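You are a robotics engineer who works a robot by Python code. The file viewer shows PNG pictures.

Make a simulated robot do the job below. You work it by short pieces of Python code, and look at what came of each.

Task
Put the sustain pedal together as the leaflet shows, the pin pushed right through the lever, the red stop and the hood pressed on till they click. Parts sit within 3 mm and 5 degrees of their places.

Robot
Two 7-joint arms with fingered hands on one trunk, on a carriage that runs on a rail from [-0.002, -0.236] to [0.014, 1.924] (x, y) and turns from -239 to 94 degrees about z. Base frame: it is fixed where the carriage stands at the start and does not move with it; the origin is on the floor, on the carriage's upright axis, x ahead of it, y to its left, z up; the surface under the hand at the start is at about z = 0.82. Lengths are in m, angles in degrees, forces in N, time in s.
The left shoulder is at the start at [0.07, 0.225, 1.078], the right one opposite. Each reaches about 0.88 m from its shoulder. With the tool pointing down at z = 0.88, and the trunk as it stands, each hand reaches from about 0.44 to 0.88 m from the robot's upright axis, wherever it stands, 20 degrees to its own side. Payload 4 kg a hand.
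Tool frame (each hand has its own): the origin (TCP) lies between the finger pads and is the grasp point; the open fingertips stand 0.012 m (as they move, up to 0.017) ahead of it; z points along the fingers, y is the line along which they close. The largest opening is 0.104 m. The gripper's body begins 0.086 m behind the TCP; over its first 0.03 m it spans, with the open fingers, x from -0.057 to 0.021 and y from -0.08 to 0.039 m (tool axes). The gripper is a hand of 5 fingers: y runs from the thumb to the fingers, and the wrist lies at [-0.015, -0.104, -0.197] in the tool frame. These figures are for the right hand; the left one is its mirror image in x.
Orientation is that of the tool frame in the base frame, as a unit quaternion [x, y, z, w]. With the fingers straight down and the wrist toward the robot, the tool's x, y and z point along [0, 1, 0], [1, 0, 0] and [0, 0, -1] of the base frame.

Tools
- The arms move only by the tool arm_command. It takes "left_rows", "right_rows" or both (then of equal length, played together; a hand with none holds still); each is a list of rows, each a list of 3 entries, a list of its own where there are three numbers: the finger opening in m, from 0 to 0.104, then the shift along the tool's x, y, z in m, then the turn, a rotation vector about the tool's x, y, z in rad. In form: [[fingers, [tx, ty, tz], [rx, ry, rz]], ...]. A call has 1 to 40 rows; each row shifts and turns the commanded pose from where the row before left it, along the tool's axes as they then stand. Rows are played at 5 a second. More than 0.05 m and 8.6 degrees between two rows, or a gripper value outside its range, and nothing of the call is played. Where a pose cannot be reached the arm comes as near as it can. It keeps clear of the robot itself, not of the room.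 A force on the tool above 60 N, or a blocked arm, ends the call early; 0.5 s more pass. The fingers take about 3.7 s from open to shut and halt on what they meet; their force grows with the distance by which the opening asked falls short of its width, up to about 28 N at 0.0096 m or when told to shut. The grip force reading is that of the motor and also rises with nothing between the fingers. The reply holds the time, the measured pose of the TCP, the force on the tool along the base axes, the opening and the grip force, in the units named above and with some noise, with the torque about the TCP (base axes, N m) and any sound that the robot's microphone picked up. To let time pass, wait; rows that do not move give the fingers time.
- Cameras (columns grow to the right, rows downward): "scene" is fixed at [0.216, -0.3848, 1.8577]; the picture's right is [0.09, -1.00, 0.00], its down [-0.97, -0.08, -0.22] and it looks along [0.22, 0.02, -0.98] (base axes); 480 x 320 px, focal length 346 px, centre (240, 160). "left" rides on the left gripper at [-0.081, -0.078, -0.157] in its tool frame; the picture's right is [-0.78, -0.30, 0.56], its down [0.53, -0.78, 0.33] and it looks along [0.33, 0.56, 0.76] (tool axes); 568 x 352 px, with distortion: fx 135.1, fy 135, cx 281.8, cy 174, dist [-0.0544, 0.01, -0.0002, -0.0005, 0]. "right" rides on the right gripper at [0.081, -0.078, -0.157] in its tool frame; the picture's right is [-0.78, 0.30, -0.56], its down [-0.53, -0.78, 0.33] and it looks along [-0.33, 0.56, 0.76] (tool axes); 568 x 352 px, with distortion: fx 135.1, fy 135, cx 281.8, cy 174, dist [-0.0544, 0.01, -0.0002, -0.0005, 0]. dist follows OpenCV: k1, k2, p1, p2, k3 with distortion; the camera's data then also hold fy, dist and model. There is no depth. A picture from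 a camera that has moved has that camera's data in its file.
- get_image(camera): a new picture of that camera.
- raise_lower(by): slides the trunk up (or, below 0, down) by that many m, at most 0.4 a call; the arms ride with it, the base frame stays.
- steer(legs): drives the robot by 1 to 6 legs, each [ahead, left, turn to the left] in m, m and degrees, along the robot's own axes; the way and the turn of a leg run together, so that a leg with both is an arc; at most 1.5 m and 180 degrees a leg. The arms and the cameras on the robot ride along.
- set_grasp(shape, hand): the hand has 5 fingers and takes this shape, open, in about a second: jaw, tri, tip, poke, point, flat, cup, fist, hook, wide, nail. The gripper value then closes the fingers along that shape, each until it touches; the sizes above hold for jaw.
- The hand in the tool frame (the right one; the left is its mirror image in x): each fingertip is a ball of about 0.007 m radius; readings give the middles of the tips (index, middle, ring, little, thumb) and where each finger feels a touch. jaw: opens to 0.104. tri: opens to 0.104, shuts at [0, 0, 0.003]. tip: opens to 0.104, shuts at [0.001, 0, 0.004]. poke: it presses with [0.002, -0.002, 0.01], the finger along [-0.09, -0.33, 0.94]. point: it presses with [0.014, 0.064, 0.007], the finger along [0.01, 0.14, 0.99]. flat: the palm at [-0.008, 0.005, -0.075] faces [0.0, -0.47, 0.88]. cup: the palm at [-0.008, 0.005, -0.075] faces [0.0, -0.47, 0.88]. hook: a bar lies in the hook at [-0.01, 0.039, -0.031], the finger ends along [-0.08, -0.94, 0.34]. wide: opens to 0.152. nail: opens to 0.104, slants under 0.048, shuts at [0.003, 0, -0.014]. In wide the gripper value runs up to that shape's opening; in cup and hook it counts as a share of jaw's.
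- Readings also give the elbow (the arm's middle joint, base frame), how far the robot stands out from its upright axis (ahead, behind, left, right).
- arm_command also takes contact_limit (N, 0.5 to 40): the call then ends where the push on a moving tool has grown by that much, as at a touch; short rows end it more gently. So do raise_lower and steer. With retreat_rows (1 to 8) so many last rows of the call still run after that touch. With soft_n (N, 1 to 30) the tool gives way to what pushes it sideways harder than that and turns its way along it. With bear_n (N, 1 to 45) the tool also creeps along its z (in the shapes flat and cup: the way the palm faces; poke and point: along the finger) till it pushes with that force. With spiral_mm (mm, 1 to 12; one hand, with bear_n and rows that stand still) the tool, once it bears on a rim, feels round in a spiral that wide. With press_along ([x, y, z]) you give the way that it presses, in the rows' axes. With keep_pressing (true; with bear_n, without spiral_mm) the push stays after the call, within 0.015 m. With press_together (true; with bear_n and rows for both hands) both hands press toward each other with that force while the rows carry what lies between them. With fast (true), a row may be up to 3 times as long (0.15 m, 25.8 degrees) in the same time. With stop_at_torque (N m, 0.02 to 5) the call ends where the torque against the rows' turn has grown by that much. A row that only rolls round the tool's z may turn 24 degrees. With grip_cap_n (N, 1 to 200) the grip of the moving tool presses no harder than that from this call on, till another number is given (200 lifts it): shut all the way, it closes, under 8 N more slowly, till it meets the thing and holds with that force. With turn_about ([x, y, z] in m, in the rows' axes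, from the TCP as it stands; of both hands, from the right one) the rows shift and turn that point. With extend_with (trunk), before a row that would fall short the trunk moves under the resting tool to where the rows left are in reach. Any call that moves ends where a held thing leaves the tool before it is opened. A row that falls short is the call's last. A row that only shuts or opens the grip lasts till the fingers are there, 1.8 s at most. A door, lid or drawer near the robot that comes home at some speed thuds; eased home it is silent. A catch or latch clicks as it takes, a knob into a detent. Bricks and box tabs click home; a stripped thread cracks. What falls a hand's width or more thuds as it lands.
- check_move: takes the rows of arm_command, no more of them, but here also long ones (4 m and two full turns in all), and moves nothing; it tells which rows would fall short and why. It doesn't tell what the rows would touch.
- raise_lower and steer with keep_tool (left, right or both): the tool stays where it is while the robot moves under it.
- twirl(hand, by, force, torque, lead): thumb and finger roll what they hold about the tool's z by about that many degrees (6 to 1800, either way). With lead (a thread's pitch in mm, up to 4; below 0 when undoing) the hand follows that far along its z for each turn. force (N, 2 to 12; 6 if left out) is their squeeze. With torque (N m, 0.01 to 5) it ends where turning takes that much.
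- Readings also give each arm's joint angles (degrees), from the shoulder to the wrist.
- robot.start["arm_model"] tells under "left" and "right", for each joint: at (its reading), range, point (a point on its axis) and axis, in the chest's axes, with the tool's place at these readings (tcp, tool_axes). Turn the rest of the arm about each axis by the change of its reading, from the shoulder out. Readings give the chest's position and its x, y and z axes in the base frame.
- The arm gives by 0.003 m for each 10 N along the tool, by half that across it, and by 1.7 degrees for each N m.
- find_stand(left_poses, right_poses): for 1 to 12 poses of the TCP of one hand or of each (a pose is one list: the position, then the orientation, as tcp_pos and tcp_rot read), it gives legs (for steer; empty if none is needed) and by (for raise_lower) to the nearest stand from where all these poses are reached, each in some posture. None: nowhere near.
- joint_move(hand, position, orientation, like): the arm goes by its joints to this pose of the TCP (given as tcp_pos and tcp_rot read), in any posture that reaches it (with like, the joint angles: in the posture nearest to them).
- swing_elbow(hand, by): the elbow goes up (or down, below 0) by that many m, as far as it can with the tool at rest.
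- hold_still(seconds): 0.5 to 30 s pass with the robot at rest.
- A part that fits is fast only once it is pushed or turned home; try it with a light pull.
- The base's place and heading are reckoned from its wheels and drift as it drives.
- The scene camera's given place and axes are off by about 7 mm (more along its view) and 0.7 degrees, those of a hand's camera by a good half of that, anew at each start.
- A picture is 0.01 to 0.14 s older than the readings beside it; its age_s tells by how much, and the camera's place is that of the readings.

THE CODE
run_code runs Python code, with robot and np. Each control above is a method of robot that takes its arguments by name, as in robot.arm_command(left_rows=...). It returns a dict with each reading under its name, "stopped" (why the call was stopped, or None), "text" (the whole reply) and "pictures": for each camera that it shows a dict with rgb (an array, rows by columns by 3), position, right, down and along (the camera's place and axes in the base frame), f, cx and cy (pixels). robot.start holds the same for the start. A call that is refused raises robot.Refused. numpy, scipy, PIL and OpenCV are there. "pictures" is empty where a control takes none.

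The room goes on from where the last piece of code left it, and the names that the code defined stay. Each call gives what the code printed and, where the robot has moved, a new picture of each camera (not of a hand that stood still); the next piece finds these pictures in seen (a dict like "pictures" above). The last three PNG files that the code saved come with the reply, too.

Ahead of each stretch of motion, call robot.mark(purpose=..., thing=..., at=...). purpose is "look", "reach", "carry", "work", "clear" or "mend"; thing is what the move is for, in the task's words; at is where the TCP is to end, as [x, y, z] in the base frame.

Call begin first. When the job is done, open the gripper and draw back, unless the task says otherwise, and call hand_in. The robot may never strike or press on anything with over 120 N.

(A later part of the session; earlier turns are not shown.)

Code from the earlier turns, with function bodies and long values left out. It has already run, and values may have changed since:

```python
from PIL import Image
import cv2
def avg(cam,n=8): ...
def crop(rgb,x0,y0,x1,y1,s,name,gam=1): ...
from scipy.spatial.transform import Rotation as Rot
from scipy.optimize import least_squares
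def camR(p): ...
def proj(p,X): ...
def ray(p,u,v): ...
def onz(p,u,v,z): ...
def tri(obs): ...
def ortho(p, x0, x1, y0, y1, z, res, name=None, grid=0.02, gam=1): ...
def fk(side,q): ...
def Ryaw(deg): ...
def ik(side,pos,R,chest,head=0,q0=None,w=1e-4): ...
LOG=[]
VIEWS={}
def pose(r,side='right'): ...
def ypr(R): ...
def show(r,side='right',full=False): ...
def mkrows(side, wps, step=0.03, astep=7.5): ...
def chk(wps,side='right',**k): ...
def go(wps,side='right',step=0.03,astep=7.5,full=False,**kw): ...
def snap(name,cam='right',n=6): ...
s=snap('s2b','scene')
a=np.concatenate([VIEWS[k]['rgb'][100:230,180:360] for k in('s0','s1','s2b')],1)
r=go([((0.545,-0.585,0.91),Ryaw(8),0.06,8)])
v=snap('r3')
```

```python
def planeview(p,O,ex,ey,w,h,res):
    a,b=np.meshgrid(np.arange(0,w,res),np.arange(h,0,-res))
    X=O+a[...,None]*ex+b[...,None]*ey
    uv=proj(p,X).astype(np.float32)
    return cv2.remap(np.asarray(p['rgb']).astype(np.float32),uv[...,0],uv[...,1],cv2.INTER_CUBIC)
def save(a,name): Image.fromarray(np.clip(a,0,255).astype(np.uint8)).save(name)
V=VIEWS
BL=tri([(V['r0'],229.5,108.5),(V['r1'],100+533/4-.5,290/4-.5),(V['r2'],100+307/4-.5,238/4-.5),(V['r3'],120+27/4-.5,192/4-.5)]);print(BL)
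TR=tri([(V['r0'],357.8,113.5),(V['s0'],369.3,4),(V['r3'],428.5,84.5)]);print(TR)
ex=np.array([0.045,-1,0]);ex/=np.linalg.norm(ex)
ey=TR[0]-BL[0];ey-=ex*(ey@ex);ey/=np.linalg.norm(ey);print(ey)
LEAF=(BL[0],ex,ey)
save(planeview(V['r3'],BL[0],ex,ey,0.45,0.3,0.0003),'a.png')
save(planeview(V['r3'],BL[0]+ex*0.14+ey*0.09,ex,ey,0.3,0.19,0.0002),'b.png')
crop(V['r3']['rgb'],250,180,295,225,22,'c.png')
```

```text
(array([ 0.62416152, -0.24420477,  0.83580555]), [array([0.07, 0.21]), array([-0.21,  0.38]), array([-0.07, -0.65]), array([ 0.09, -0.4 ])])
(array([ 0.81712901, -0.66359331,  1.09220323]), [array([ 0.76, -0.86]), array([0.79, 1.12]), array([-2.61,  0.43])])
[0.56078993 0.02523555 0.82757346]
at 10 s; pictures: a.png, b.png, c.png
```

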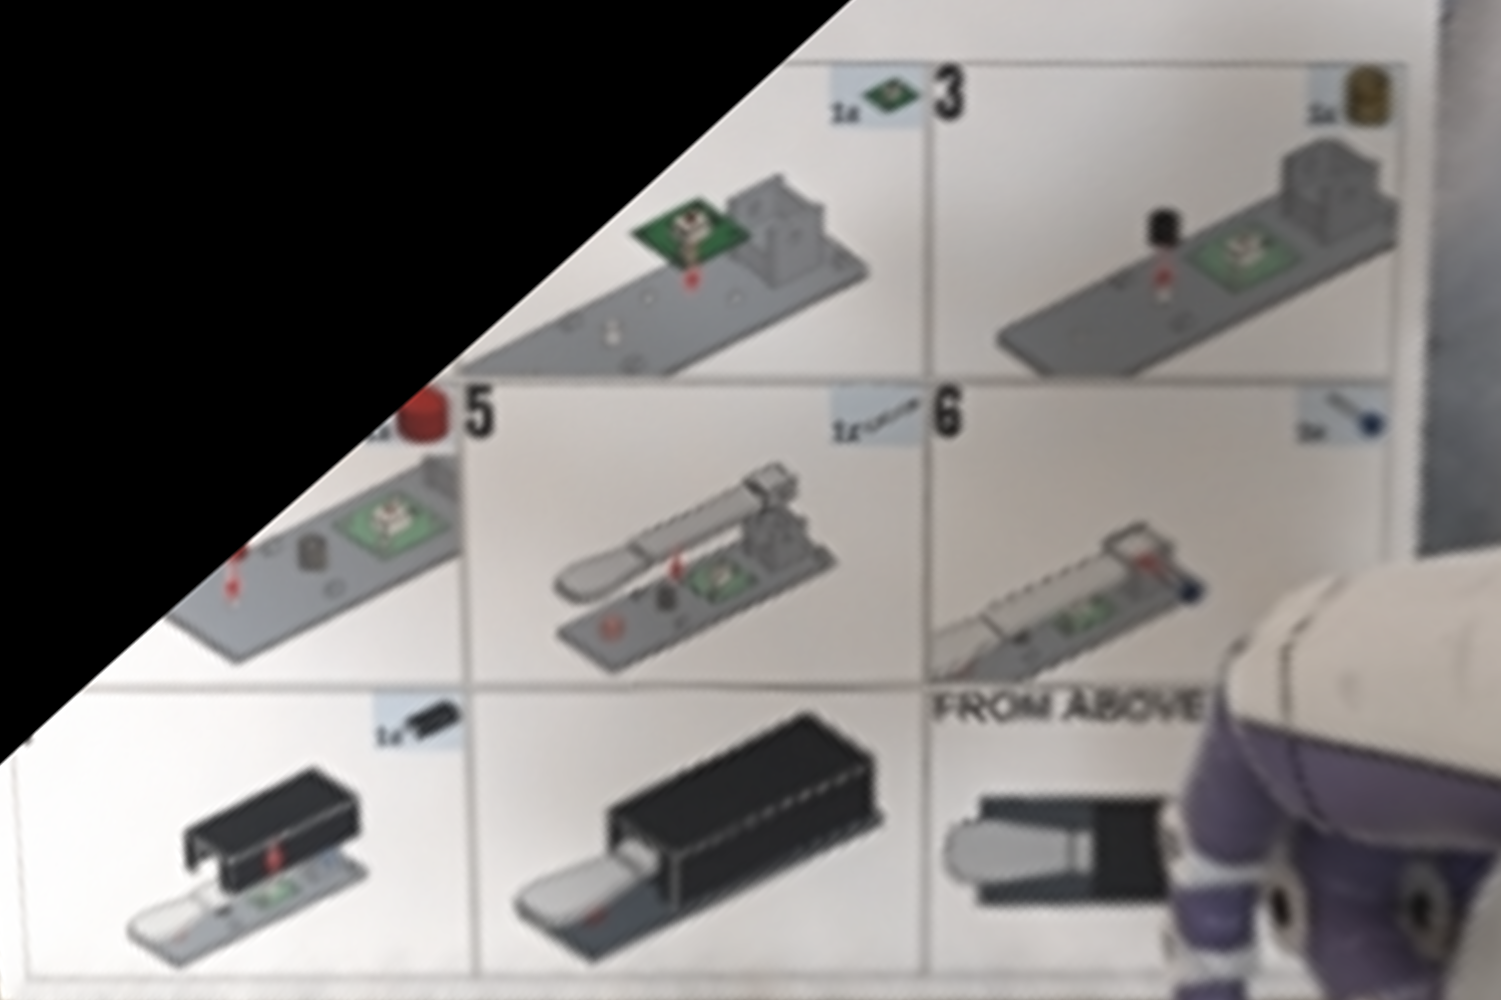

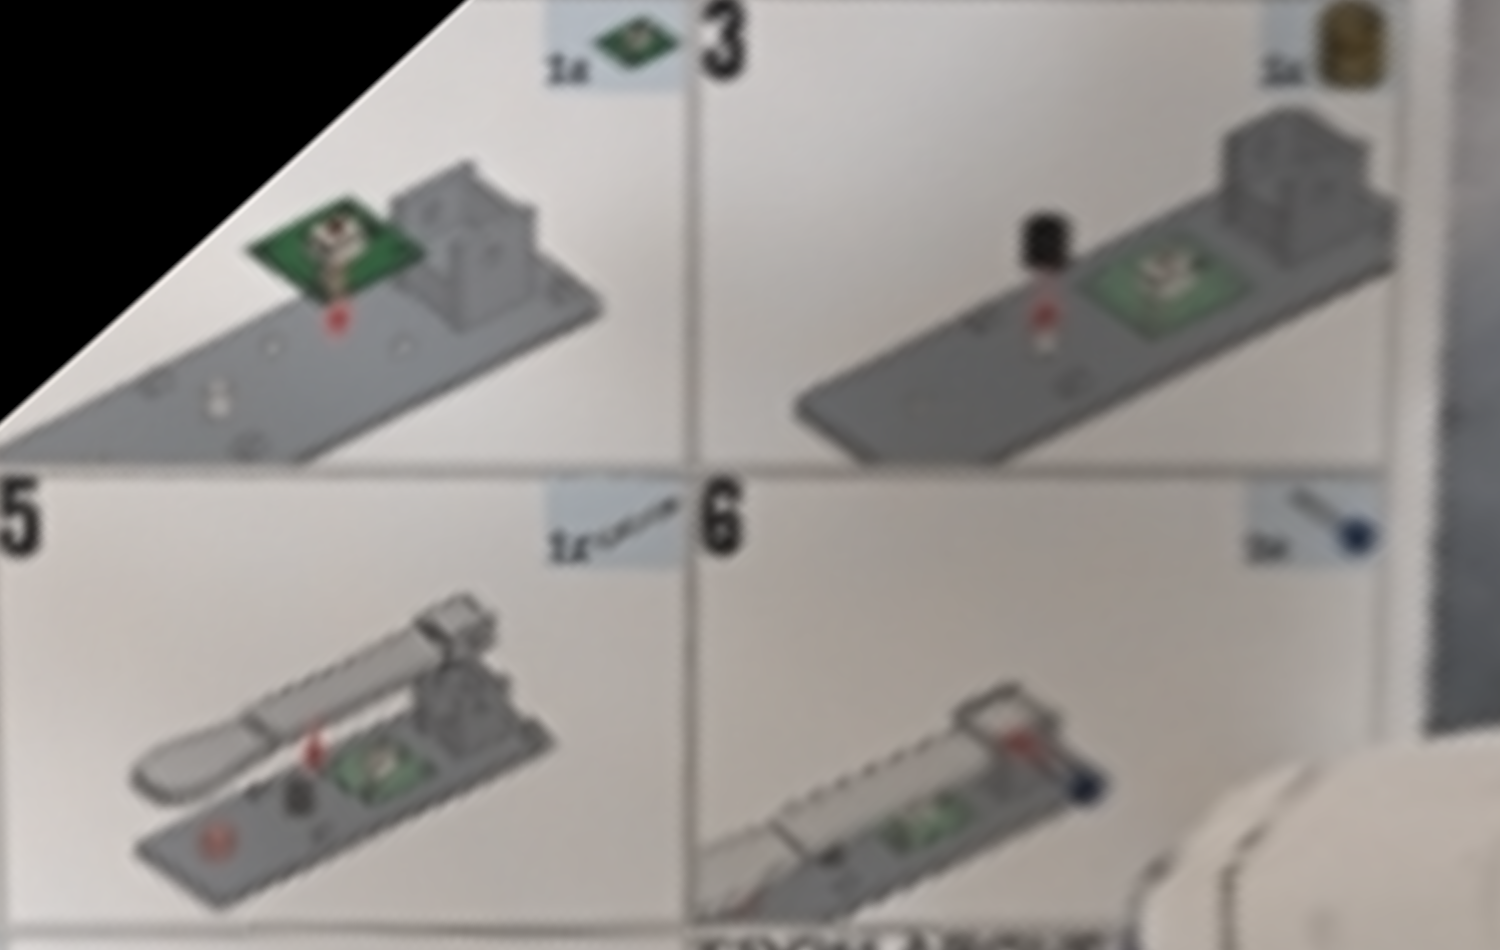

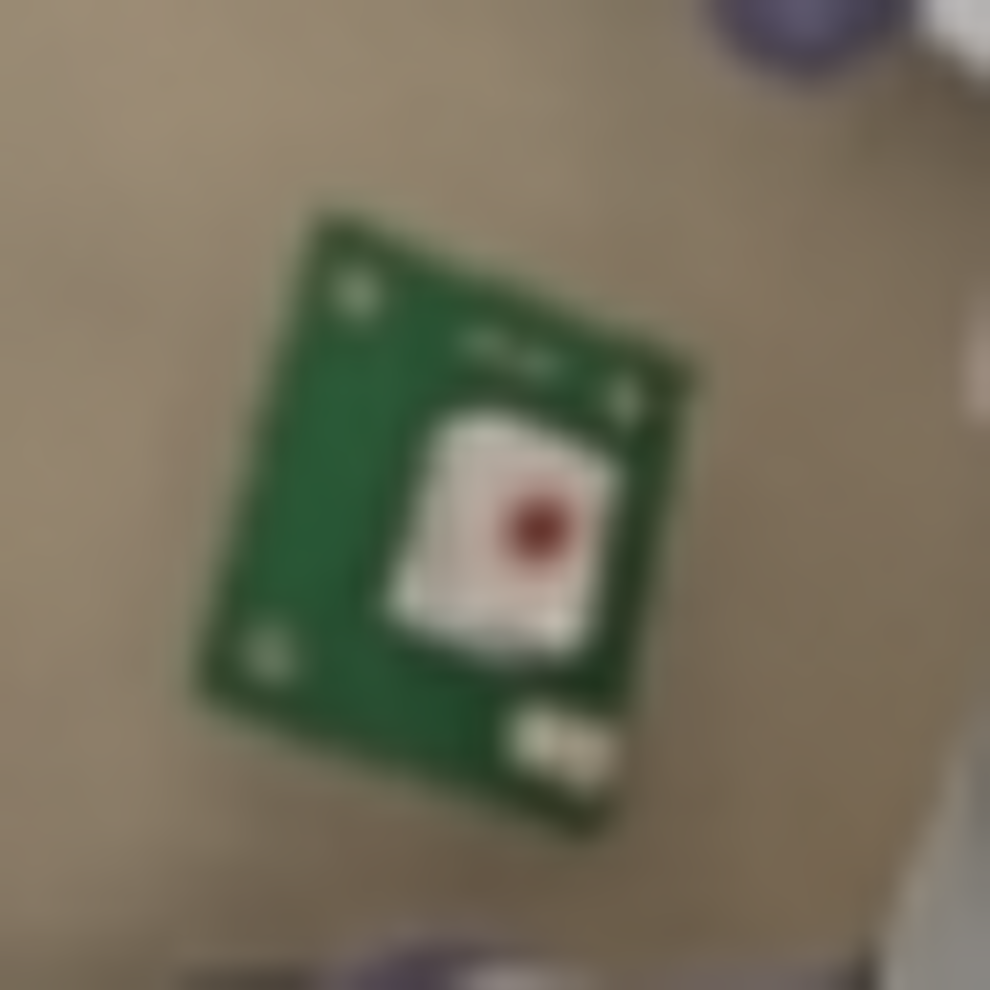

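```python
CAMP={'right':np.array([0.081,-0.078,-0.157]),'left':np.array([-0.081,-0.078,-0.157])}
def orth(M):
    u,s,vt=np.linalg.svd(M); return u@vt
# nominal camera axes in tool frame
CT={'right':orth(np.array([[-0.7767,0.2959,-0.556],[-0.5345,-0.7767,0.3333],[-0.3333,0.556,0.7614]])),
    'left':orth(np.array([[-0.7767,-0.2959,0.556],[0.5345,-0.7767,0.3333],[0.3333,0.556,0.7614]]))}
CAL={'right':np.zeros(6),'left':np.zeros(6),'scene':np.zeros(6)}; DV={}; PP=np.zeros(2)
def toolpose(v):
    Rt=orth(camR(v)).T@CT[v['cam']]
    return v['position']-Rt@CAMP[v['cam']],Rt
def corr(v,cal=None,dv=None):
    cam=v['cam']; c=CAL[cam] if cal is None else cal; q=dict(v)
    if cam=='scene':
        M=orth(camR(v))@Rot.from_rotvec(c[3:]).as_matrix().T; q['position']=v['position']+c[:3]
    else:
        p,Rt=toolpose(v)
        if dv is not None: p=p+dv[:3]; Rt=Rot.from_rotvec(dv[3:]).as_matrix()@Rt
        M=CT[cam]@Rot.from_rotvec(c[3:]).as_matrix().T@Rt.T; q['position']=p+Rt@(CAMP[cam]+c[:3]); q['tcp']=p;q['Rt']=Rt
    q['right'],q['down'],q['along']=M
    return q
def C(n): return corr(VIEWS[n],dv=DV.get(n))
def gray(a): return (a@np.array([0.3,0.5,0.2])).astype(np.float32)
def handmask(n):
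    m=np.ones((352,568),np.uint8)
    if VIEWS[n]['cam']=='right':
        cv2.fillPoly(m,[np.array([[275,160],[315,140],[345,142],[440,200],[568,200],[568,352],[380,352],[335,250],[250,265],[250,215]])],0)
        return m
    if VIEWS[n]['cam']=='left':
        cv2.fillPoly(m,[np.array([[564-a,b] for a,b in [[275,160],[315,140],[345,142],[440,200],[568,200],[568,352],[380,352],[335,250],[250,265],[250,215]]])],0)
        return m
    return np.ones((320,480),np.uint8)
def leafmatch(names,ref,res=0.0005,half=36,step=50):
    O,ex,ey=LEAF; W,H=0.44,0.31; obs={}
    def prep(n):
        p=C(n); g=gray(planeview(p,O,ex,ey,W,H,res))
        mm=handmask(n).astype(np.float32); mm[:2]=0;mm[-2:]=0;mm[:,:2]=0;mm[:,-2:]=0
        m=planeview(dict(p,rgb=mm),O,ex,ey,W,H,res)>0.99
        return p,cv2.GaussianBlur(g,(0,0),2.5),m
    pr,gr,mr=prep(ref)
    for n in names:
        if n==ref: continue
        p,g,m=prep(n); cnt=0
        for r_ in range(half+22,gr.shape[0]-half-22,step):
            for c_ in range(half+22,gr.shape[1]-half-30,step):
                sl=np.s_[r_-half:r_+half+1,c_-half:c_+half+1]; S=20; sl2=np.s_[r_-half-S:r_+half+S+1,c_-half-S:c_+half+S+1]
                if not(mr[sl].all() and m[sl2].all()): continue
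                T=gr[sl]; gy,gx=np.gradient(T); ev=np.linalg.eigvalsh([[(gx*gx).mean(),(gx*gy).mean()],[(gx*gy).mean(),(gy*gy).mean()]])
                if ev[0]<1.0: continue
                cc=cv2.matchTemplate(g[sl2],T,cv2.TM_CCOEFF_NORMED); i,j=np.unravel_index(cc.argmax(),cc.shape)
                if cc.max()<0.93 or min(i,j)==0 or max(i,j)==2*S: continue
                yy,xx=np.mgrid[-1:2,-1:2]; A=np.c_[np.ones(9),xx.ravel(),yy.ravel(),xx.ravel()**2,(xx*yy).ravel(),yy.ravel()**2]
                k=np.linalg.lstsq(A,cc[i-1:i+2,j-1:j+2].ravel(),rcond=None)[0]; d=-np.linalg.solve([[2*k[3],k[4]],[k[4],2*k[5]]],k[1:3])
                X=lambda rr,cc_:O+ex*cc_*res+ey*(H-rr*res)
                key='L%s_%d_%d'%(ref,r_,c_)
                obs.setdefault(key,{})[ref]=proj(pr,X(r_,c_)); obs[key][n]=proj(p,X(r_+i-S+d[1],c_+j-S+d[0])); cnt+=1
        print(n,cnt,end='; ')
    return obs
OBSL=leafmatch(['r0','r1','r2','r3','s0'],'r2')
OBSL.update(leafmatch(['r0','r1','s0','l0','l1'],'r0'))
for k in ('r0','r1','r2','r3'): print(k,toolpose(V[k])[0],ypr(toolpose(V[k])[1]))
```

```text
r0 60; r1 73; r3 54; s0 8; r1 68; s0 1; l0 37; l1 47; r0 [ 0.2861 -0.4448  1.0917] [-0. -0. -0.]
r1 [ 0.35811884 -0.44865177  0.91213608] [ 0.02  0.   -0.03]
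r2 [ 0.45012382 -0.52319825  0.90741068] [0.05 0.13 0.01]
r3 [ 0.5437835  -0.58294086  0.9106047 ] [7.71 0.2  0.09]
at 10 s; pictures: none, as the robot has not moved
```

```python
def rays(p,uv):
    uv=np.asarray(uv,float); x=(uv[...,0]-p['cx'])/p['f']; y=(uv[...,1]-p['cy'])/p.get('fy',p['f'])
    if 'dist' in p:
        k1,k2,p1,p2,k3=p['dist']; a,b=x.copy(),y.copy()
        for i in range(25):
            r2=a*a+b*b; s=1+k1*r2+k2*r2*r2
            a,b=(x-2*p1*a*b-p2*(r2+2*a*a))/s,(y-p1*(r2+2*b*b)-2*p2*a*b)/s
        x,y=a,b
    d=np.stack([x,y,np.ones_like(x)],-1)@camR(p); return d/np.linalg.norm(d,axis=-1,keepdims=True)
def ray(p,u,v): return rays(p,np.array([u,v]))
def pairs(OBS):
    out={}
    for k,o in OBS.items():
        ref=k[1:].split('_')[0]
        for n in o:
            if n!=ref: out.setdefault((ref,n),[]).append(np.r_[o[ref],o[n]])
    return {k:np.array(v) for k,v in out.items()}
def ba_leaf(PR,sp=0.0008):
    names=sorted({n for k in PR for n in k}); hn=[n for n in names if VIEWS[n]['cam']!='scene']
    O,ex,ey=LEAF; nz=np.cross(ex,ey)
    def unpack(x):
        cal={'right':x[0:6],'left':x[6:12],'scene':x[12:18]}; dv={n:x[21+6*i:27+6*i] for i,n in enumerate(hn)}
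        return cal,dv
    def fn(x,det=False):
        cal,dv=unpack(x); cs={n:corr(VIEWS[n],cal[VIEWS[n]['cam']],dv.get(n)) for n in names}
        nn=nz+x[18]*ex+x[19]*ey; o=O+x[20]*nz; res=[]
        for (a,b),m in PR.items():
            d=rays(cs[a],m[:,:2]); t=((o-cs[a]['position'])@nn)/(d@nn); X=cs[a]['position']+d*t[:,None]
            e=(proj(cs[b],X)-m[:,2:]); res.append(e.ravel()/0.15)
            if det: print(a,b,len(m),np.round(np.median(np.abs(e)),3))
        s=np.r_[[.0025]*3,[.004]*3]
        res+=[cal['right']/s,cal['left']/s,cal['scene']/(2.2*s)]+[dv[n]/np.r_[[sp]*3,[sp*1.5]*3] for n in hn]
        return np.concatenate(res)
    s=least_squares(fn,np.zeros(21+6*len(hn)),loss='soft_l1',x_scale=0.001); fn(s.x,True)
    return unpack(s.x),s.x[18:21],s.cost
np.set_printoptions(precision=4,suppress=True,linewidth=160)
for sp in (0.0008,0.0001):
    (cal,dv),pl,cost=ba_leaf(pairs(OBSL),sp); print(cost,pl)
    for k in cal: print(k,cal[k][:3]*1000,np.degrees(cal[k][3:]))
    for k in dv: print(k,dv[k][:3]*1000,np.degrees(dv[k][3:]))
```

```text
r2 r0 60 0.066
r2 r1 73 0.054
r2 s0 8 0.14
r2 r3 54 0.071
r0 r1 68 0.097
r0 s0 1 0.028
r0 l1 47 0.104
r0 l0 37 0.125
238.8382768539046 [-0.0029 -0.0686 -0.005 ]
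right [-1.5151  2.3509  2.2111] [ 0.0205 -0.3637  0.2856]
left [ 0.6044 -0.6931 -6.8839] [-0.0387 -0.007   0.311 ]
scene [-5.5167 -0.2178 -4.1341] [-0.7357  0.9622  0.7015]
l0 [-0.0428  0.1387  0.4121] [ 0.0042  0.0125 -0.0019]
l1 [-0.0255 -0.0772 -0.1272] [-0.0086 -0.0151 -0.0165]
r0 [ 0.1227 -0.4794 -0.0504] [-0.0253  0.0425  0.0332]
r1 [-0.4705 -0.116   0.0362] [-0.0052  0.0164 -0.0241]
r2 [-0.1213  0.2701  0.3095] [-0.0112 -0.0543 -0.0532]
r3 [ 0.7702  0.2231 -0.536 ] [ 0.0257 -0.0027  0.019 ]
r2 r0 60 0.063
r2 r1 73 0.054
r2 s0 8 0.133
r2 r3 54 0.078
r0 r1 68 0.1
r0 s0 1 0.064
r0 l1 47 0.104
r0 l0 37 0.129
256.18318896146593 [-0.0062 -0.0683 -0.0045]
right [-6.3127  1.0837  2.0621] [-0.0508 -0.3347  0.4437]
left [-3.9991 -0.1052 -8.0479] [-0.0438 -0.0211  0.5566]
scene [-5.7597 -1.1451 -3.9418] [-0.8557  0.9423  0.3545]
l0 [0.0055 0.0204 0.0025] [0.001  0.0001 0.0003]
l1 [-0.0056 -0.0241  0.0013] [-0.001  -0.0002 -0.0006]
r0 [ 0.0013  0.0297 -0.0691] [-0.0047  0.005   0.0085]
r1 [-0.0686 -0.0062  0.0401] [ 0.0024 -0.0016 -0.0027]
r2 [ 0.0019 -0.0232  0.7589] [ 0.0004 -0.0074 -0.0049]
r3 [ 0.0656  0.0042 -0.1447] [0.0008 0.0031 0.0005]
at 10 s; pictures: none, as the robot has not moved
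```

```python
(cal,dv),pl,cost=ba_leaf(pairs(OBSL),0.0006)
CAL.update(cal); DV.update(dv)
def updleaf(pl):
    global LEAF
    O,ex,ey=LEAF; nz=np.cross(ex,ey); nn=nz+pl[0]*ex+pl[1]*ey; nn/=np.linalg.norm(nn)
    ex=ex-nn*(ex@nn); ex/=np.linalg.norm(ex); LEAF=(O+pl[2]*nz,ex,np.cross(nn,ex))
updleaf(pl)
chk([((0.558,-0.596,0.90),Ryaw(-33),0.045),((0.571,-0.607,0.885),Ryaw(-74),0.03)])
r=go([((0.558,-0.596,0.90),Ryaw(-33),0.045)]); snap('r4')
r=go([((0.571,-0.607,0.885),Ryaw(-74),0.03)]); v=snap('r5'); print(r['right_fingertips'])
snap('s5','scene')
crop(v['rgb'],130,60,430,352,4,'a.png')
ortho(C('r5'),0.32,0.66,-0.72,-0.36,0.82,0.0003,'b.png')
ortho(C('r4'),0.32,0.66,-0.72,-0.36,0.82,0.0003,'c.png')
```

```text
r2 r0 60 0.066
r2 r1 73 0.055
r2 s0 8 0.14
r2 r3 54 0.073
r0 r1 68 0.097
r0 s0 1 0.032
r0 l1 47 0.105
r0 l0 37 0.127
12 every row is in reach
right fingertips at the last pose, as now bent (base frame): [[0.581, -0.641, 0.88], [0.561, -0.605, 0.931], [0.545, -0.607, 0.939], [0.533, -0.609, 0.946], [0.561, -0.57, 0.881]]
t 11.5 stop None | pos [ 0.5598 -0.5957  0.8996] ypr [-33.03  -0.06   0.36] F [0.4, 0.3, 0.0] T [-0.02, 0.03, 0.03] w 0.045 gf 0.0
   q [17.2, 40.1, 11.2, 77.0, 24.2, -67.7, 16.8] elbow [0.1679, -0.4462, 1.0384] {"right joints allow a turn about the tool's z of": [110.0, -80.0]}
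t 13.1 stop None | pos [ 0.5716 -0.6079  0.8851] ypr [-74.02   0.08   0.24] F [0.2, -0.2, 0.3] T [0.0, 0.03, 0.01] w 0.0272 gf 0.1
   q [29.3, 30.8, 8.3, 66.5, -7.6, -79.8, 54.7] elbow [0.231, -0.4012, 1.0339] {"right joints allow a turn about the tool's z of": [50.0, -110.0]}
[[0.0002, 0.0213, 0.0036], [-0.0088, -0.0044, -0.0471], [-0.0257, -0.0071, -0.0553], [-0.0362, -0.0079, -0.0621], [-0.0005, -0.0229, 0.003]]
at 13 s; pictures: scene, right, a.png, b.png, c.png
```

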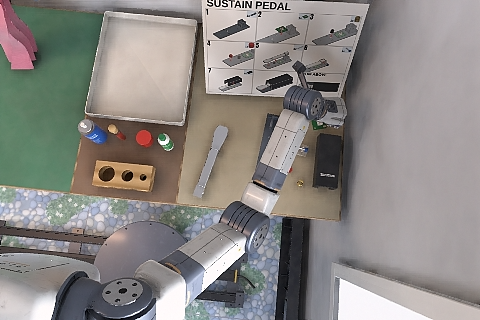

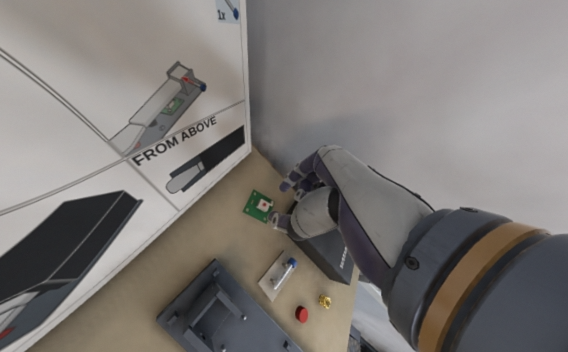

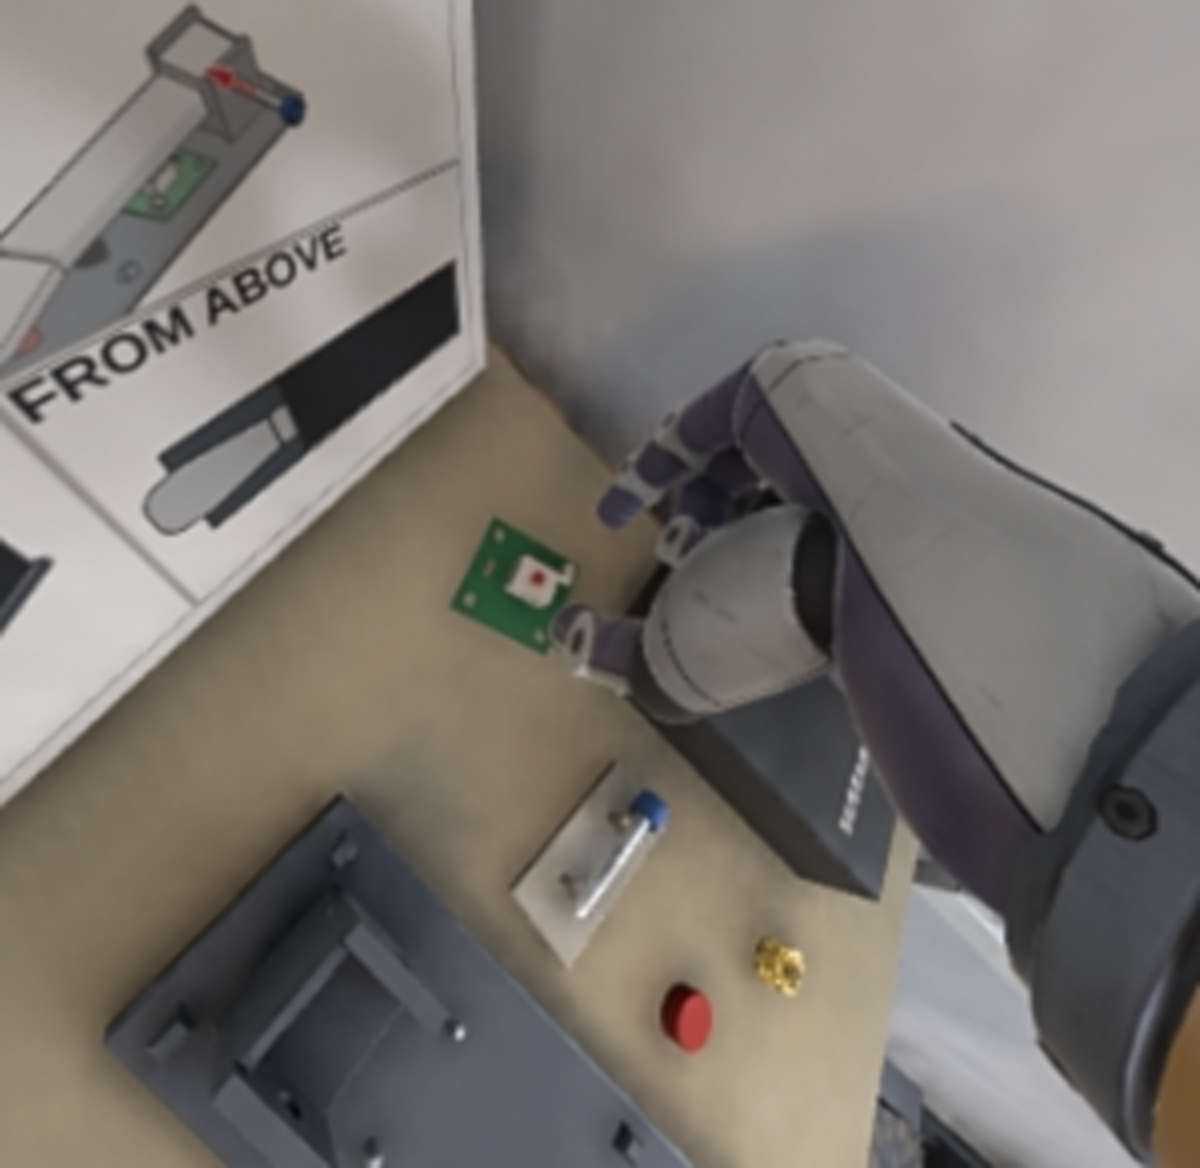

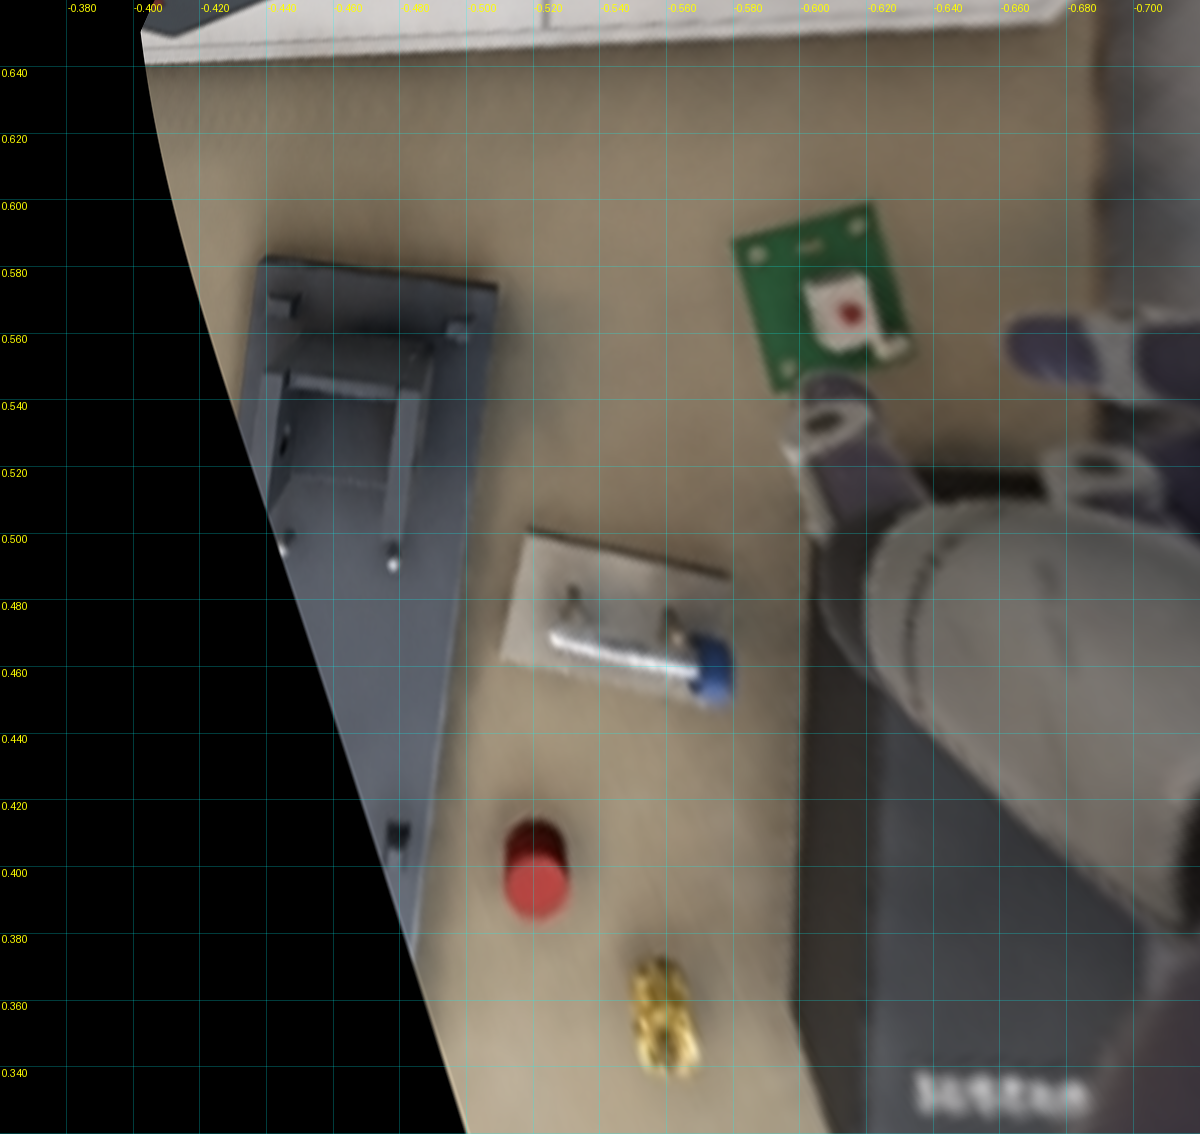

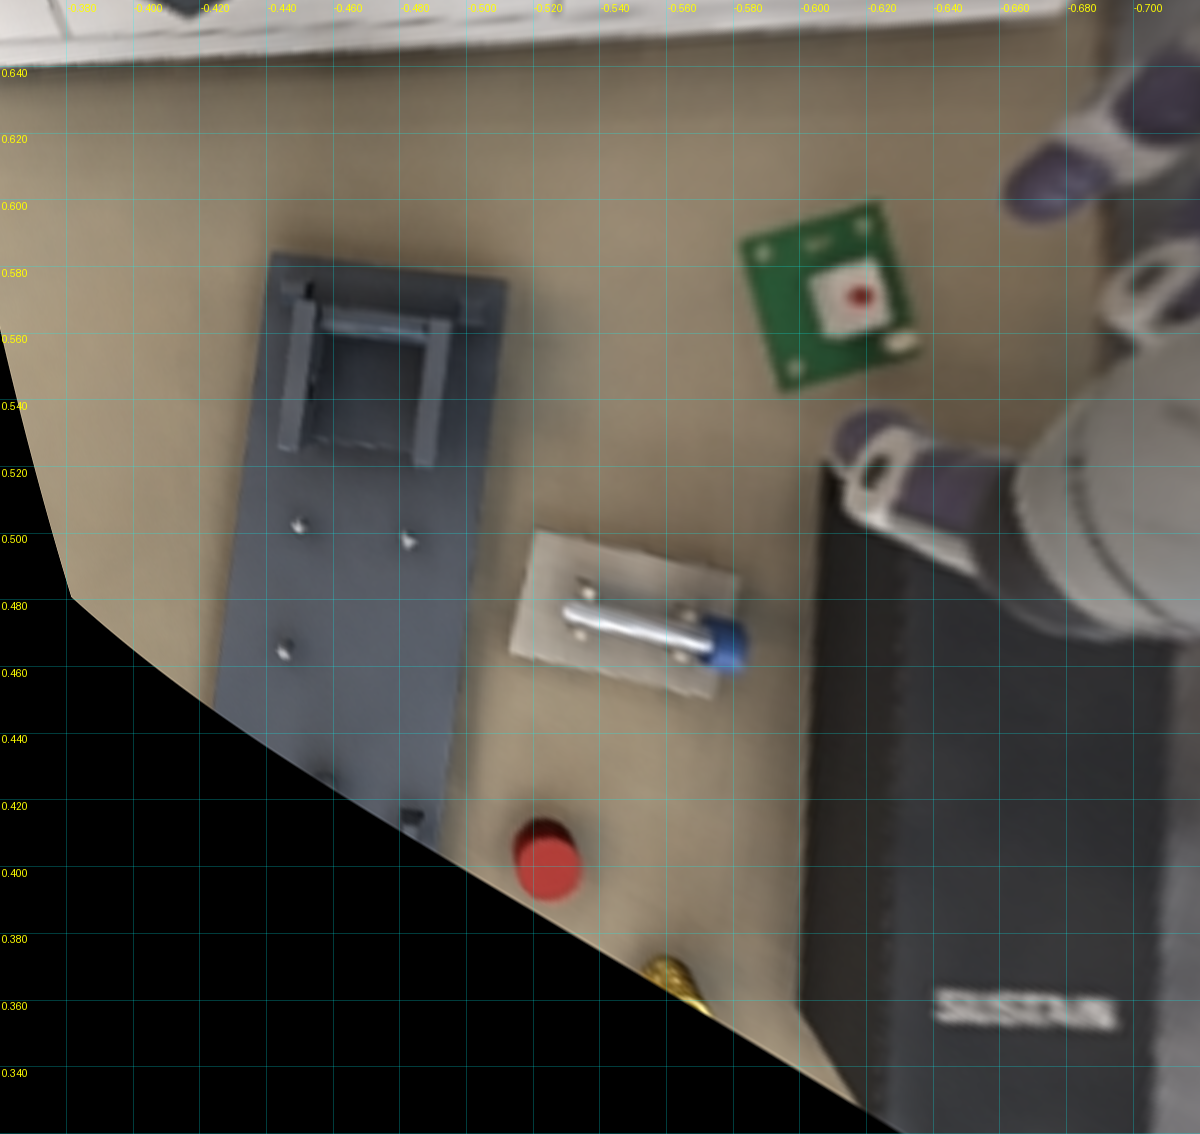

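```python
from scipy.spatial import ConvexHull
from scipy.ndimage import map_coordinates
OBSL=leafmatch(['r0','r1','r2','r3','r4','r5','s0'],'r2'); OBSL.update(leafmatch(['r4','r5'],'r3')); OBSL.update(leafmatch(['l0','l1'],'r0'))
def Rz(a): return Rot.from_euler('z',a).as_matrix()
def box(x0,x1,y0,y1,z0,z1): return np.array([[x,y,z] for x in(x0,x1) for y in(y0,y1) for z in(z0,z1)])
def cyl(r,z0,z1,n=24): a=np.arange(n)*2*np.pi/n; return np.array([[r*np.cos(t),r*np.sin(t),z] for z in(z0,z1) for t in a])
M=dict(zt=0.82,bx=0.459,by=-0.460,ba=np.radians(-6.8),bL=0.24,bW=0.07,bH=0.004,
       px=0.571,py=-0.607,pa=np.radians(16),pL=0.046,pW=0.042,pH=0.002,wx=0.,wy=0.,wL=0.018,wW=0.014,wH=0.011,
       sx=0.405,sy=-0.521,sr=0.009,sH=0.011,hx=0.44,hy=-0.633,ha=np.radians(-2.5),hL=0.163,hW=0.066,hH=0.043)
def place(v,x,y,a,z): return v@Rz(a).T+[x,y,z]
SOL={'base':lambda m:place(box(-m['bL']/2,m['bL']/2,-m['bW']/2,m['bW']/2,0,m['bH']),m['bx'],m['by'],m['ba'],m['zt']),
 'pcb':lambda m:place(box(-m['pL']/2,m['pL']/2,-m['pW']/2,m['pW']/2,0,m['pH']),m['px'],m['py'],m['pa'],m['zt']),
 'sw':lambda m:place(box(m['wx']-m['wL']/2,m['wx']+m['wL']/2,m['wy']-m['wW']/2,m['wy']+m['wW']/2,m['pH'],m['wH']),m['px'],m['py'],m['pa'],m['zt']),
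 'stop':lambda m:place(cyl(m['sr'],0,m['sH']),m['sx'],m['sy'],0,m['zt']),
 'hood':lambda m:place(box(-m['hL']/2,m['hL']/2,-m['hW']/2,m['hW']/2,0,m['hH']),m['hx'],m['hy'],m['ha'],m['zt'])}
CH={'base':[1,0.3,-0.3],'pcb':[1,0.2,0],'sw':[-1,-0.3,-0.7],'stop':[0,1,0.3],'hood':[.5,.5,.3]}  # rises outward
def edges(n,verts,ch,rng=2.5,ming=6,mask=None,segs=None,p=None,ds=1.0):
    p=C(n) if p is None else p; c=(verts-p['position'])@camR(p).T; xy=c[:,:2]/np.maximum(c[:,2:],1e-3)
    if segs is None:
        h=ConvexHull(xy).vertices; segs=list(zip(h,np.roll(h,-1)))
    img=p['rgb']@np.array(ch,float); out=[]; H,W=img.shape
    for i,j in segs:
        L=np.linalg.norm(proj(p,verts[i])-proj(p,verts[j])); L=min(L,250)
        ts=[0.5] if L<5 else np.linspace(1.8/L,1-1.8/L,max(2,min(40,int(L/ds/1.5))))
        for t in ts:
            X=verts[i]*(1-t)+verts[j]*t; u=proj(p,X); cc=(X-p['position'])@camR(p).T
            if cc[2]<0.02 or np.hypot(*cc[:2])/cc[2]>2.4 or not(5<u[0]<W-6 and 5<u[1]<H-6): continue
            if mask is not None and not mask[int(round(u[1])),int(round(u[0]))]: continue
            d=proj(p,X+1e-3*(verts[j]-verts[i]))-u; d/=np.linalg.norm(d); nr=np.array([d[1],-d[0]])
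            s=np.arange(-rng-0.7,rng+0.71,0.1); pr=map_coordinates(img,[u[1]+s*nr[1],u[0]+s*nr[0]],order=1)
            g=pr[14:]-pr[:-14]; k=g.argmax()
            if g[k]<ming or k in(0,len(g)-1): continue
            w=np.clip(g-0.6*g[k],0,None)*(np.abs(np.arange(len(g))-k)<15); s0=(w*s[7:-7]).sum()/w.sum()
            out.append([i,j,t,*(u+s0*nr),*nr])
    return np.array(out).reshape(-1,7)
def eres(p,verts,E):
    X=verts[E[:,0].astype(int)]*(1-E[:,2:3])+verts[E[:,1].astype(int)]*E[:,2:3]
    return ((proj(p,X)-E[:,3:5])*E[:,5:7]).sum(1)
def ba(PR,ED,free,sp=0.0007,prior={},fitcal=True,fitviews=None,verbose=True):
    names=sorted({n for k in PR for n in k}|{k[1] for k in ED}); hn=[n for n in names if VIEWS[n]['cam']!='scene' and(fitviews is None or n in fitviews)]
    O,ex,ey=LEAF; nz=np.cross(ex,ey); nf=len(free)
    x0=np.concatenate([[M[k] for k in free]]+[DV.get(n,np.zeros(6)) for n in hn]+([CAL['right'],CAL['left'],CAL['scene'],np.zeros(3)] if fitcal else []))
    def unpack(x):
        m=dict(M); m.update(zip(free,x[:nf])); dv=dict(DV); dv.update({n:x[nf+6*i:nf+6+6*i] for i,n in enumerate(hn)}); y=x[nf+6*len(hn):]
        return m,dv,({'right':y[0:6],'left':y[6:12],'scene':y[12:18]} if fitcal else CAL),(y[18:] if fitcal else np.zeros(3))
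    def fn(x,det=False):
        m,dv,cal,pl=unpack(x); cs={n:corr(VIEWS[n],cal[VIEWS[n]['cam']],dv.get(n)) for n in names}
        nn=nz+pl[0]*ex+pl[1]*ey; o=O+pl[2]*nz; res=[]
        for (a,b),mm in PR.items():
            d=rays(cs[a],mm[:,:2]); t=((o-cs[a]['position'])@nn)/(d@nn); X=cs[a]['position']+d*t[:,None]
            e=(proj(cs[b],X)-mm[:,2:]); res.append(e.ravel()/0.2)
            if det: print(a,b,len(mm),np.round(np.median(np.abs(e)),2),end='; ')
        vs={s:SOL[s](m) for s in {k[0] for k in ED}}
        for (s,n),E in ED.items():
            if len(E)==0: continue
            e=eres(cs[n],vs[s],E); res.append(e/0.25)
            if det: print(s,n,len(E),np.round(np.median(np.abs(e)),2),end='; ')
        s=np.r_[[.0025]*3,[.004]*3]
        if fitcal: res+=[cal['right']/s,cal['left']/s,cal['scene']/(2.2*s)]
        res+=[dv[n]/np.r_[[sp]*3,[sp*1.5]*3] for n in hn]+[[(m[k]-a)/b for k,(a,b) in prior.items()]]
        return np.concatenate(res)
    s=least_squares(fn,x0,loss='soft_l1',x_scale=0.001,max_nfev=30); s=least_squares(fn,s.x,loss='cauchy',f_scale=1.5,x_scale=0.001,max_nfev=20); fn(s.x,verbose)
    m,dv,cal,pl=unpack(s.x); M.update(m); DV.update(dv); CAL.update(cal); updleaf(pl)
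    if verbose:
        print('\ncost',s.cost); print({k:round(float(np.degrees(M[k]) if k[-1] in 'a' else M[k]*1000),2) for k in free})
        if fitcal:
            for k in cal: print(k,cal[k][:3]*1000,np.degrees(cal[k][3:]))
        for k in hn: print(k,np.round(dv[k][:3]*1000,2),np.round(np.degrees(dv[k][3:]),2))
PR=pairs(OBSL); ba(PR,{},[])
USE={'base':['r2','r3','r4','r5','s3'],'pcb':['r3','r4','r5','s0'],'sw':['r3','r4','r5'],'stop':['r0','r1','r2','r3','r4','r5'],'hood':['r2','r3','s0']}
free=[k for k in M]
for it,rng in enumerate((3,1.8)):
    ED={(s,n):edges(n,SOL[s](M),CH[s],rng,mask=handmask(n) if s=='hood' else None) for s in USE for n in USE[s]}
    ba(PR,ED,free,prior={'pH':(0.002,0.0005),'bH':(0.004,0.002)},verbose=it==1)
```

```text
r0 64; r1 76; r3 50; r4 20; r5 9; s0 62; r4 17; r5 7; l0 50; l1 78; r2 r0 64 0.05; r2 r1 76 0.05; r2 r3 50 0.07; r2 s0 62 0.05; r2 r4 20 0.05; r2 r5 9 0.16; r3 r4 17 0.08; r3 r5 7 0.19; r0 l0 50 0.07; r0 l1 78 0.05; 
cost 127.49427678135861
{}
right [-3.1662  4.8047  0.7305] [-0.1388 -0.2961  0.2912]
left [ -1.717   -1.273  -10.3719] [-0.4243  0.1628  0.209 ]
scene [ 1.6293  2.887  -2.5821] [-0.85    1.079   0.3526]
l0 [0.43 0.22 0.06] [0.02 0.02 0.03]
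l1 [-0.62 -0.36  0.03] [-0.   -0.04 -0.05]
r0 [-0.18 -0.3  -0.06] [-0.03  0.04  0.02]
r1 [-0.47  0.03  0.12] [ 0.01  0.   -0.01]
r2 [0.12 0.19 0.78] [ 0.02 -0.02 -0.02]
r3 [ 1.15 -0.16 -0.04] [0.   0.02 0.02]
r4 [ 0.45  0.51 -0.36] [-0.04 -0.02 -0.04]
r5 [-0.46 -0.12 -0.27] [-0.    0.    0.02]
r2 r0 64 0.05; r2 r1 76 0.05; r2 r3 50 0.08; r2 s0 62 0.05; r2 r4 20 0.08; r2 r5 9 0.19; r3 r4 17 0.1; r3 r5 7 0.16; r0 l0 50 0.07; r0 l1 78 0.05; base r2 97 0.13; base r3 95 0.16; base r4 78 0.11; base r5 78 0.17; base s3 96 0.14; pcb r3 54 0.08; pcb r4 58 0.06; pcb r5 62 0.08; pcb s0 36 0.12; sw r3 15 0.18; sw r4 14 0.08; sw r5 16 0.1; stop r0 26 0.22; stop r1 16 0.27; stop r2 12 0.23; stop r3 16 0.27; stop r4 22 0.12; stop r5 26 0.09; hood r2 29 0.15; hood r3 57 0.06; hood s0 89 0.14; 
cost 521.1810987697696
{'zt': 828.28, 'bx': 462.02, 'by': -464.82, 'ba': -7.07, 'bL': 239.21, 'bW': 67.94, 'bH': 8.66, 'px': 572.97, 'py': -606.44, 'pa': 15.75, 'pL': 45.77, 'pW': 41.59, 'pH': 2.37, 'wx': -2.19, 'wy': 2.53, 'wL': 18.22, 'wW': 4.95, 'wH': 12.09, 'sx': 413.25, 'sy': -524.09, 'sr': 8.75, 'sH': 10.02, 'hx': 441.47, 'hy': -632.42, 'ha': -2.62, 'hL': 165.25, 'hW': 63.47, 'hH': 42.92}
right [-3.3721  5.0631  0.5858] [-0.2262 -0.0623  0.3936]
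left [ -3.6322  -1.1332 -12.1825] [-0.4921  0.3819  0.2755]
scene [ 0.6366  0.5651 -2.47  ] [-0.6932  0.9947  0.2915]
l0 [0.53 0.42 0.07] [0.02 0.02 0.03]
l1 [-0.79 -0.81  0.01] [-0.01 -0.04 -0.06]
r0 [-0.37 -0.57  0.02] [-0.06  0.04  0.  ]
r1 [-0.19  0.12  0.32] [-0.01 -0.01 -0.01]
r2 [0.16 0.38 0.81] [-0.01 -0.04 -0.06]
r3 [ 0.95 -0.15  0.12] [-0.05 -0.   -0.04]
r4 [ 0.28  0.38 -0.65] [ 0.08 -0.05  0.08]
r5 [-0.41 -0.06 -0.88] [ 0.44 -0.06  0.28]
at 13 s; pictures: none, as the robot has not moved
```

```python
INTR=np.zeros(4)
for n,v in VIEWS.items():
    v.setdefault('K0',(v['f'],v.get('fy'),v['cx'],v['cy'],None if 'dist' not in v else np.copy(v['dist'])))
def setintr(d):
    INTR[:]=d
    for n,v in VIEWS.items():
        if v['cam']=='right':
            v.setdefault('K0',(v['f'],v.get('fy'),v['cx'],v['cy'],np.copy(v['dist'])))
            f,fy,cx,cy,di=v['K0']; v['f']=f+d[0];v['fy']=fy+d[0];v['cx']=cx+d[1];v['cy']=cy+d[2];v['dist']=di+[d[3]*0.01,0,0,0,0]
def zoom(n,X,size=0.08,px=480,up=(1,0,0),p=None,gam=1):
    # virtual pinhole view from the camera of n, aimed at X
    p=C(n) if p is None else p; X=np.array(X,float); a=X-p['position']; D=np.linalg.norm(a); a/=D
    r_=np.cross(a,up); r_/=np.linalg.norm(r_); d_=np.cross(a,r_)
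    q=dict(position=p['position'],right=r_,down=d_,along=a,f=px*D/size,cx=(px-1)/2,cy=(px-1)/2)
    uu,vv=np.meshgrid(np.arange(px),np.arange(px)); uv=proj(p,p['position']+rays(q,np.stack([uu,vv],-1))).astype(np.float32)
    q['rgb']=255*(np.clip(cv2.remap(p['rgb'].astype(np.float32),uv[...,0],uv[...,1],cv2.INTER_CUBIC),0,255)/255)**gam
    return q
BE=[(0,1),(2,3),(4,5),(6,7),(0,2),(1,3),(4,6),(5,7),(0,4),(1,5),(2,6),(3,7)]
def draw(q,items,col=(0,255,255)):
    a=np.ascontiguousarray(q['rgb'].astype(np.uint8))
    for v in items:
        v=np.asarray(v,float)
        if v.ndim==1: u=proj(q,v); cv2.drawMarker(a,(int(round(u[0])),int(round(u[1]))),(255,0,255),cv2.MARKER_CROSS,9,1); continue
        u=np.round(np.clip(proj(q,v),-5000,5000)*16).astype(int); h=len(v)//2
        es=BE if len(v)==8 else [(0,1)] if len(v)==2 else [(o+i,o+(i+1)%h) for o in(0,h) for i in range(h)]
        for i,j in es: cv2.line(a,tuple(map(int,u[i])),tuple(map(int,u[j])),col,1,cv2.LINE_AA,4)
    return a
def sheet(names,X,items,name,size=0.08,px=480,cols=3,gam=1,up=(1,0,0)):
    global ZQ
    ZQ=[zoom(n,X,size,px,gam=gam,up=up) for n in names]; ims=[draw(q,items) for q in ZQ]
    for n,a in zip(names,ims): cv2.putText(a,n,(4,16),0,0.6,(255,255,0),1)
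    while len(ims)%cols and len(ims)>cols: ims.append(ims[0]*0)
    save(np.concatenate([np.concatenate(ims[i:i+cols],1) for i in range(0,len(ims),cols)],0),name); return ZQ
import copy,io,contextlib
sv=copy.deepcopy((M,DV,CAL,LEAF))
ED0={k:v for k,v in ED.items() if k[0]!='sw'}; fr=[k for k in M if k[0]!='w']
for d in ([0,0,0,0],[0,-.5,-.5,0],[0,.5,.5,0],[.7,0,0,0],[-.7,0,0,0]):
    setintr(d); f=io.StringIO()
    with contextlib.redirect_stdout(f): ba(PR,ED0,fr,prior={'pH':(0.002,0.0005),'bH':(0.004,0.002)})
    L=f.getvalue().split('\n'); print(d,L[1],L[2][:110],L[3],L[-2],sep='\n   ')
```

```text
[0, 0, 0, 0]
   cost 503.612205265829
   {'zt': 828.3, 'bx': 462.02, 'by': -464.85, 'ba': -7.07, 'bL': 239.21, 'bW': 67.94, 'bH': 8.62, 'px': 572.96, '
   right [-3.3835  5.0746  0.5891] [-0.2231 -0.0657  0.392 ]
   r5 [-0.42 -0.06 -0.81] [ 0.41 -0.06  0.27]
[0, -0.5, -0.5, 0]
   cost 497.08048496552766
   {'zt': 828.78, 'bx': 462.06, 'by': -465.27, 'ba': -7.06, 'bL': 239.12, 'bW': 68.03, 'bH': 8.12, 'px': 572.86, 
   right [-3.1897  5.523   0.6172] [-0.2179  0.0112  0.205 ]
   r5 [-0.39 -0.02 -0.68] [ 0.35 -0.09  0.18]
[0, 0.5, 0.5, 0]
   cost 521.9245167577676
   {'zt': 828.29, 'bx': 461.82, 'by': -465.42, 'ba': -6.96, 'bL': 239.08, 'bW': 67.79, 'bH': 8.49, 'px': 573.08, 
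   right [-2.8222  5.0422  0.6676] [-0.1082 -0.5573  0.4885]
   r5 [-0.33 -0.17 -0.58] [ 0.07 -0.5   0.41]
[0.7, 0, 0, 0]
   cost 508.5019009576732
   {'zt': 828.15, 'bx': 462.32, 'by': -465.14, 'ba': -7.12, 'bL': 238.96, 'bW': 67.85, 'bH': 8.62, 'px': 573.09, 
   right [-3.1804  4.7031  0.3814] [-0.2786 -0.0944  0.3853]
   r5 [-0.44 -0.06 -1.37] [ 0.45 -0.03  0.2 ]
[-0.7, 0, 0, 0]
   cost 508.693027183185
   {'zt': 828.44, 'bx': 461.61, 'by': -465.37, 'ba': -6.94, 'bL': 239.28, 'bW': 67.98, 'bH': 8.23, 'px': 572.82, 
   right [-3.2106  5.748   1.0653] [-0.0923 -0.3234  0.3296]
   r5 [-0.27 -0.14 -0.07] [ 0.07 -0.47  0.37]
at 13 s; pictures: none, as the robot has not moved
```

```python
setintr([0,0,0,0])
M.update(sv[0]);DV.update(sv[1]);CAL.update(sv[2]);LEAF=sv[3]
ba(PR,{k:v for k,v in ED0.items() if k!=('base','r5')},fr,prior={'pH':(0.002,0.0005),'bH':(0.004,0.002)})
M.update(wx=0,wy=0,wL=0.018,wW=0.013,wH=0.012)
sheet(['r3','r4','r5','s0','r2','l1'],[M['px'],M['py'],0.83],[SOL['pcb'](M),SOL['sw'](M)],'a.png')
sheet(['r2','r3','r4','r5','s3','s2'],[0.54,-0.47,0.84],[SOL['base'](M)],'b.png',size=0.14,gam=0.7)
save(cv2.resize(draw(C('r5'),[SOL[s](M) for s in('pcb','stop')]),None,fx=2.5,fy=2.5,interpolation=cv2.INTER_CUBIC),'c.png')
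```

```text
r2 r0 64 0.05; r2 r1 76 0.05; r2 r3 50 0.07; r2 s0 62 0.05; r2 r4 20 0.07; r2 r5 9 0.16; r3 r4 17 0.09; r3 r5 7 0.18; r0 l0 50 0.07; r0 l1 78 0.05; base r2 97 0.14; base r3 95 0.13; base r4 78 0.13; base s3 96 0.14; pcb r3 54 0.08; pcb r4 58 0.06; pcb r5 62 0.08; pcb s0 36 0.12; stop r0 26 0.23; stop r1 16 0.29; stop r2 12 0.27; stop r3 16 0.28; stop r4 22 0.09; stop r5 26 0.07; hood r2 29 0.13; hood r3 57 0.06; hood s0 89 0.14; 
cost 422.44835161615583
{'zt': 828.67, 'bx': 461.59, 'by': -465.32, 'ba': -7.01, 'bL': 239.33, 'bW': 68.18, 'bH': 7.68, 'px': 572.62, 'py': -606.69, 'pa': 15.78, 'pL': 45.76, 'pW': 41.7, 'pH': 2.15, 'sx': 412.93, 'sy': -524.41, 'sr': 8.81, 'sH': 9.85, 'hx': 441.29, 'hy': -632.83, 'ha': -2.52, 'hL': 165.19, 'hW': 63.41, 'hH': 42.92}
right [-3.2123  5.1347  0.7301] [-0.1258 -0.2281  0.3197]
left [ -2.5601  -1.0879 -10.7853] [-0.4034  0.2316  0.1999]
scene [ 1.7525  2.4052 -2.3413] [-0.84    1.0889  0.3668]
l0 [0.45 0.26 0.06] [0.02 0.02 0.03]
l1 [-0.61 -0.46  0.03] [-0.01 -0.04 -0.05]
r0 [-0.21 -0.39  0.02] [-0.05  0.03  0.  ]
r1 [-0.31  0.01  0.23] [-0.01 -0.01 -0.03]
r2 [0.06 0.34 0.81] [-0.01 -0.04 -0.07]
r3 [ 0.9  -0.11  0.1 ] [-0.04  0.02 -0.04]
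r4 [ 0.35  0.33 -0.58] [ 0.   -0.09  0.06]
r5 [-0.41 -0.07 -0.62] [ 0.03 -0.05  0.12]
at 13 s; pictures: a.png, b.png, c.png
```

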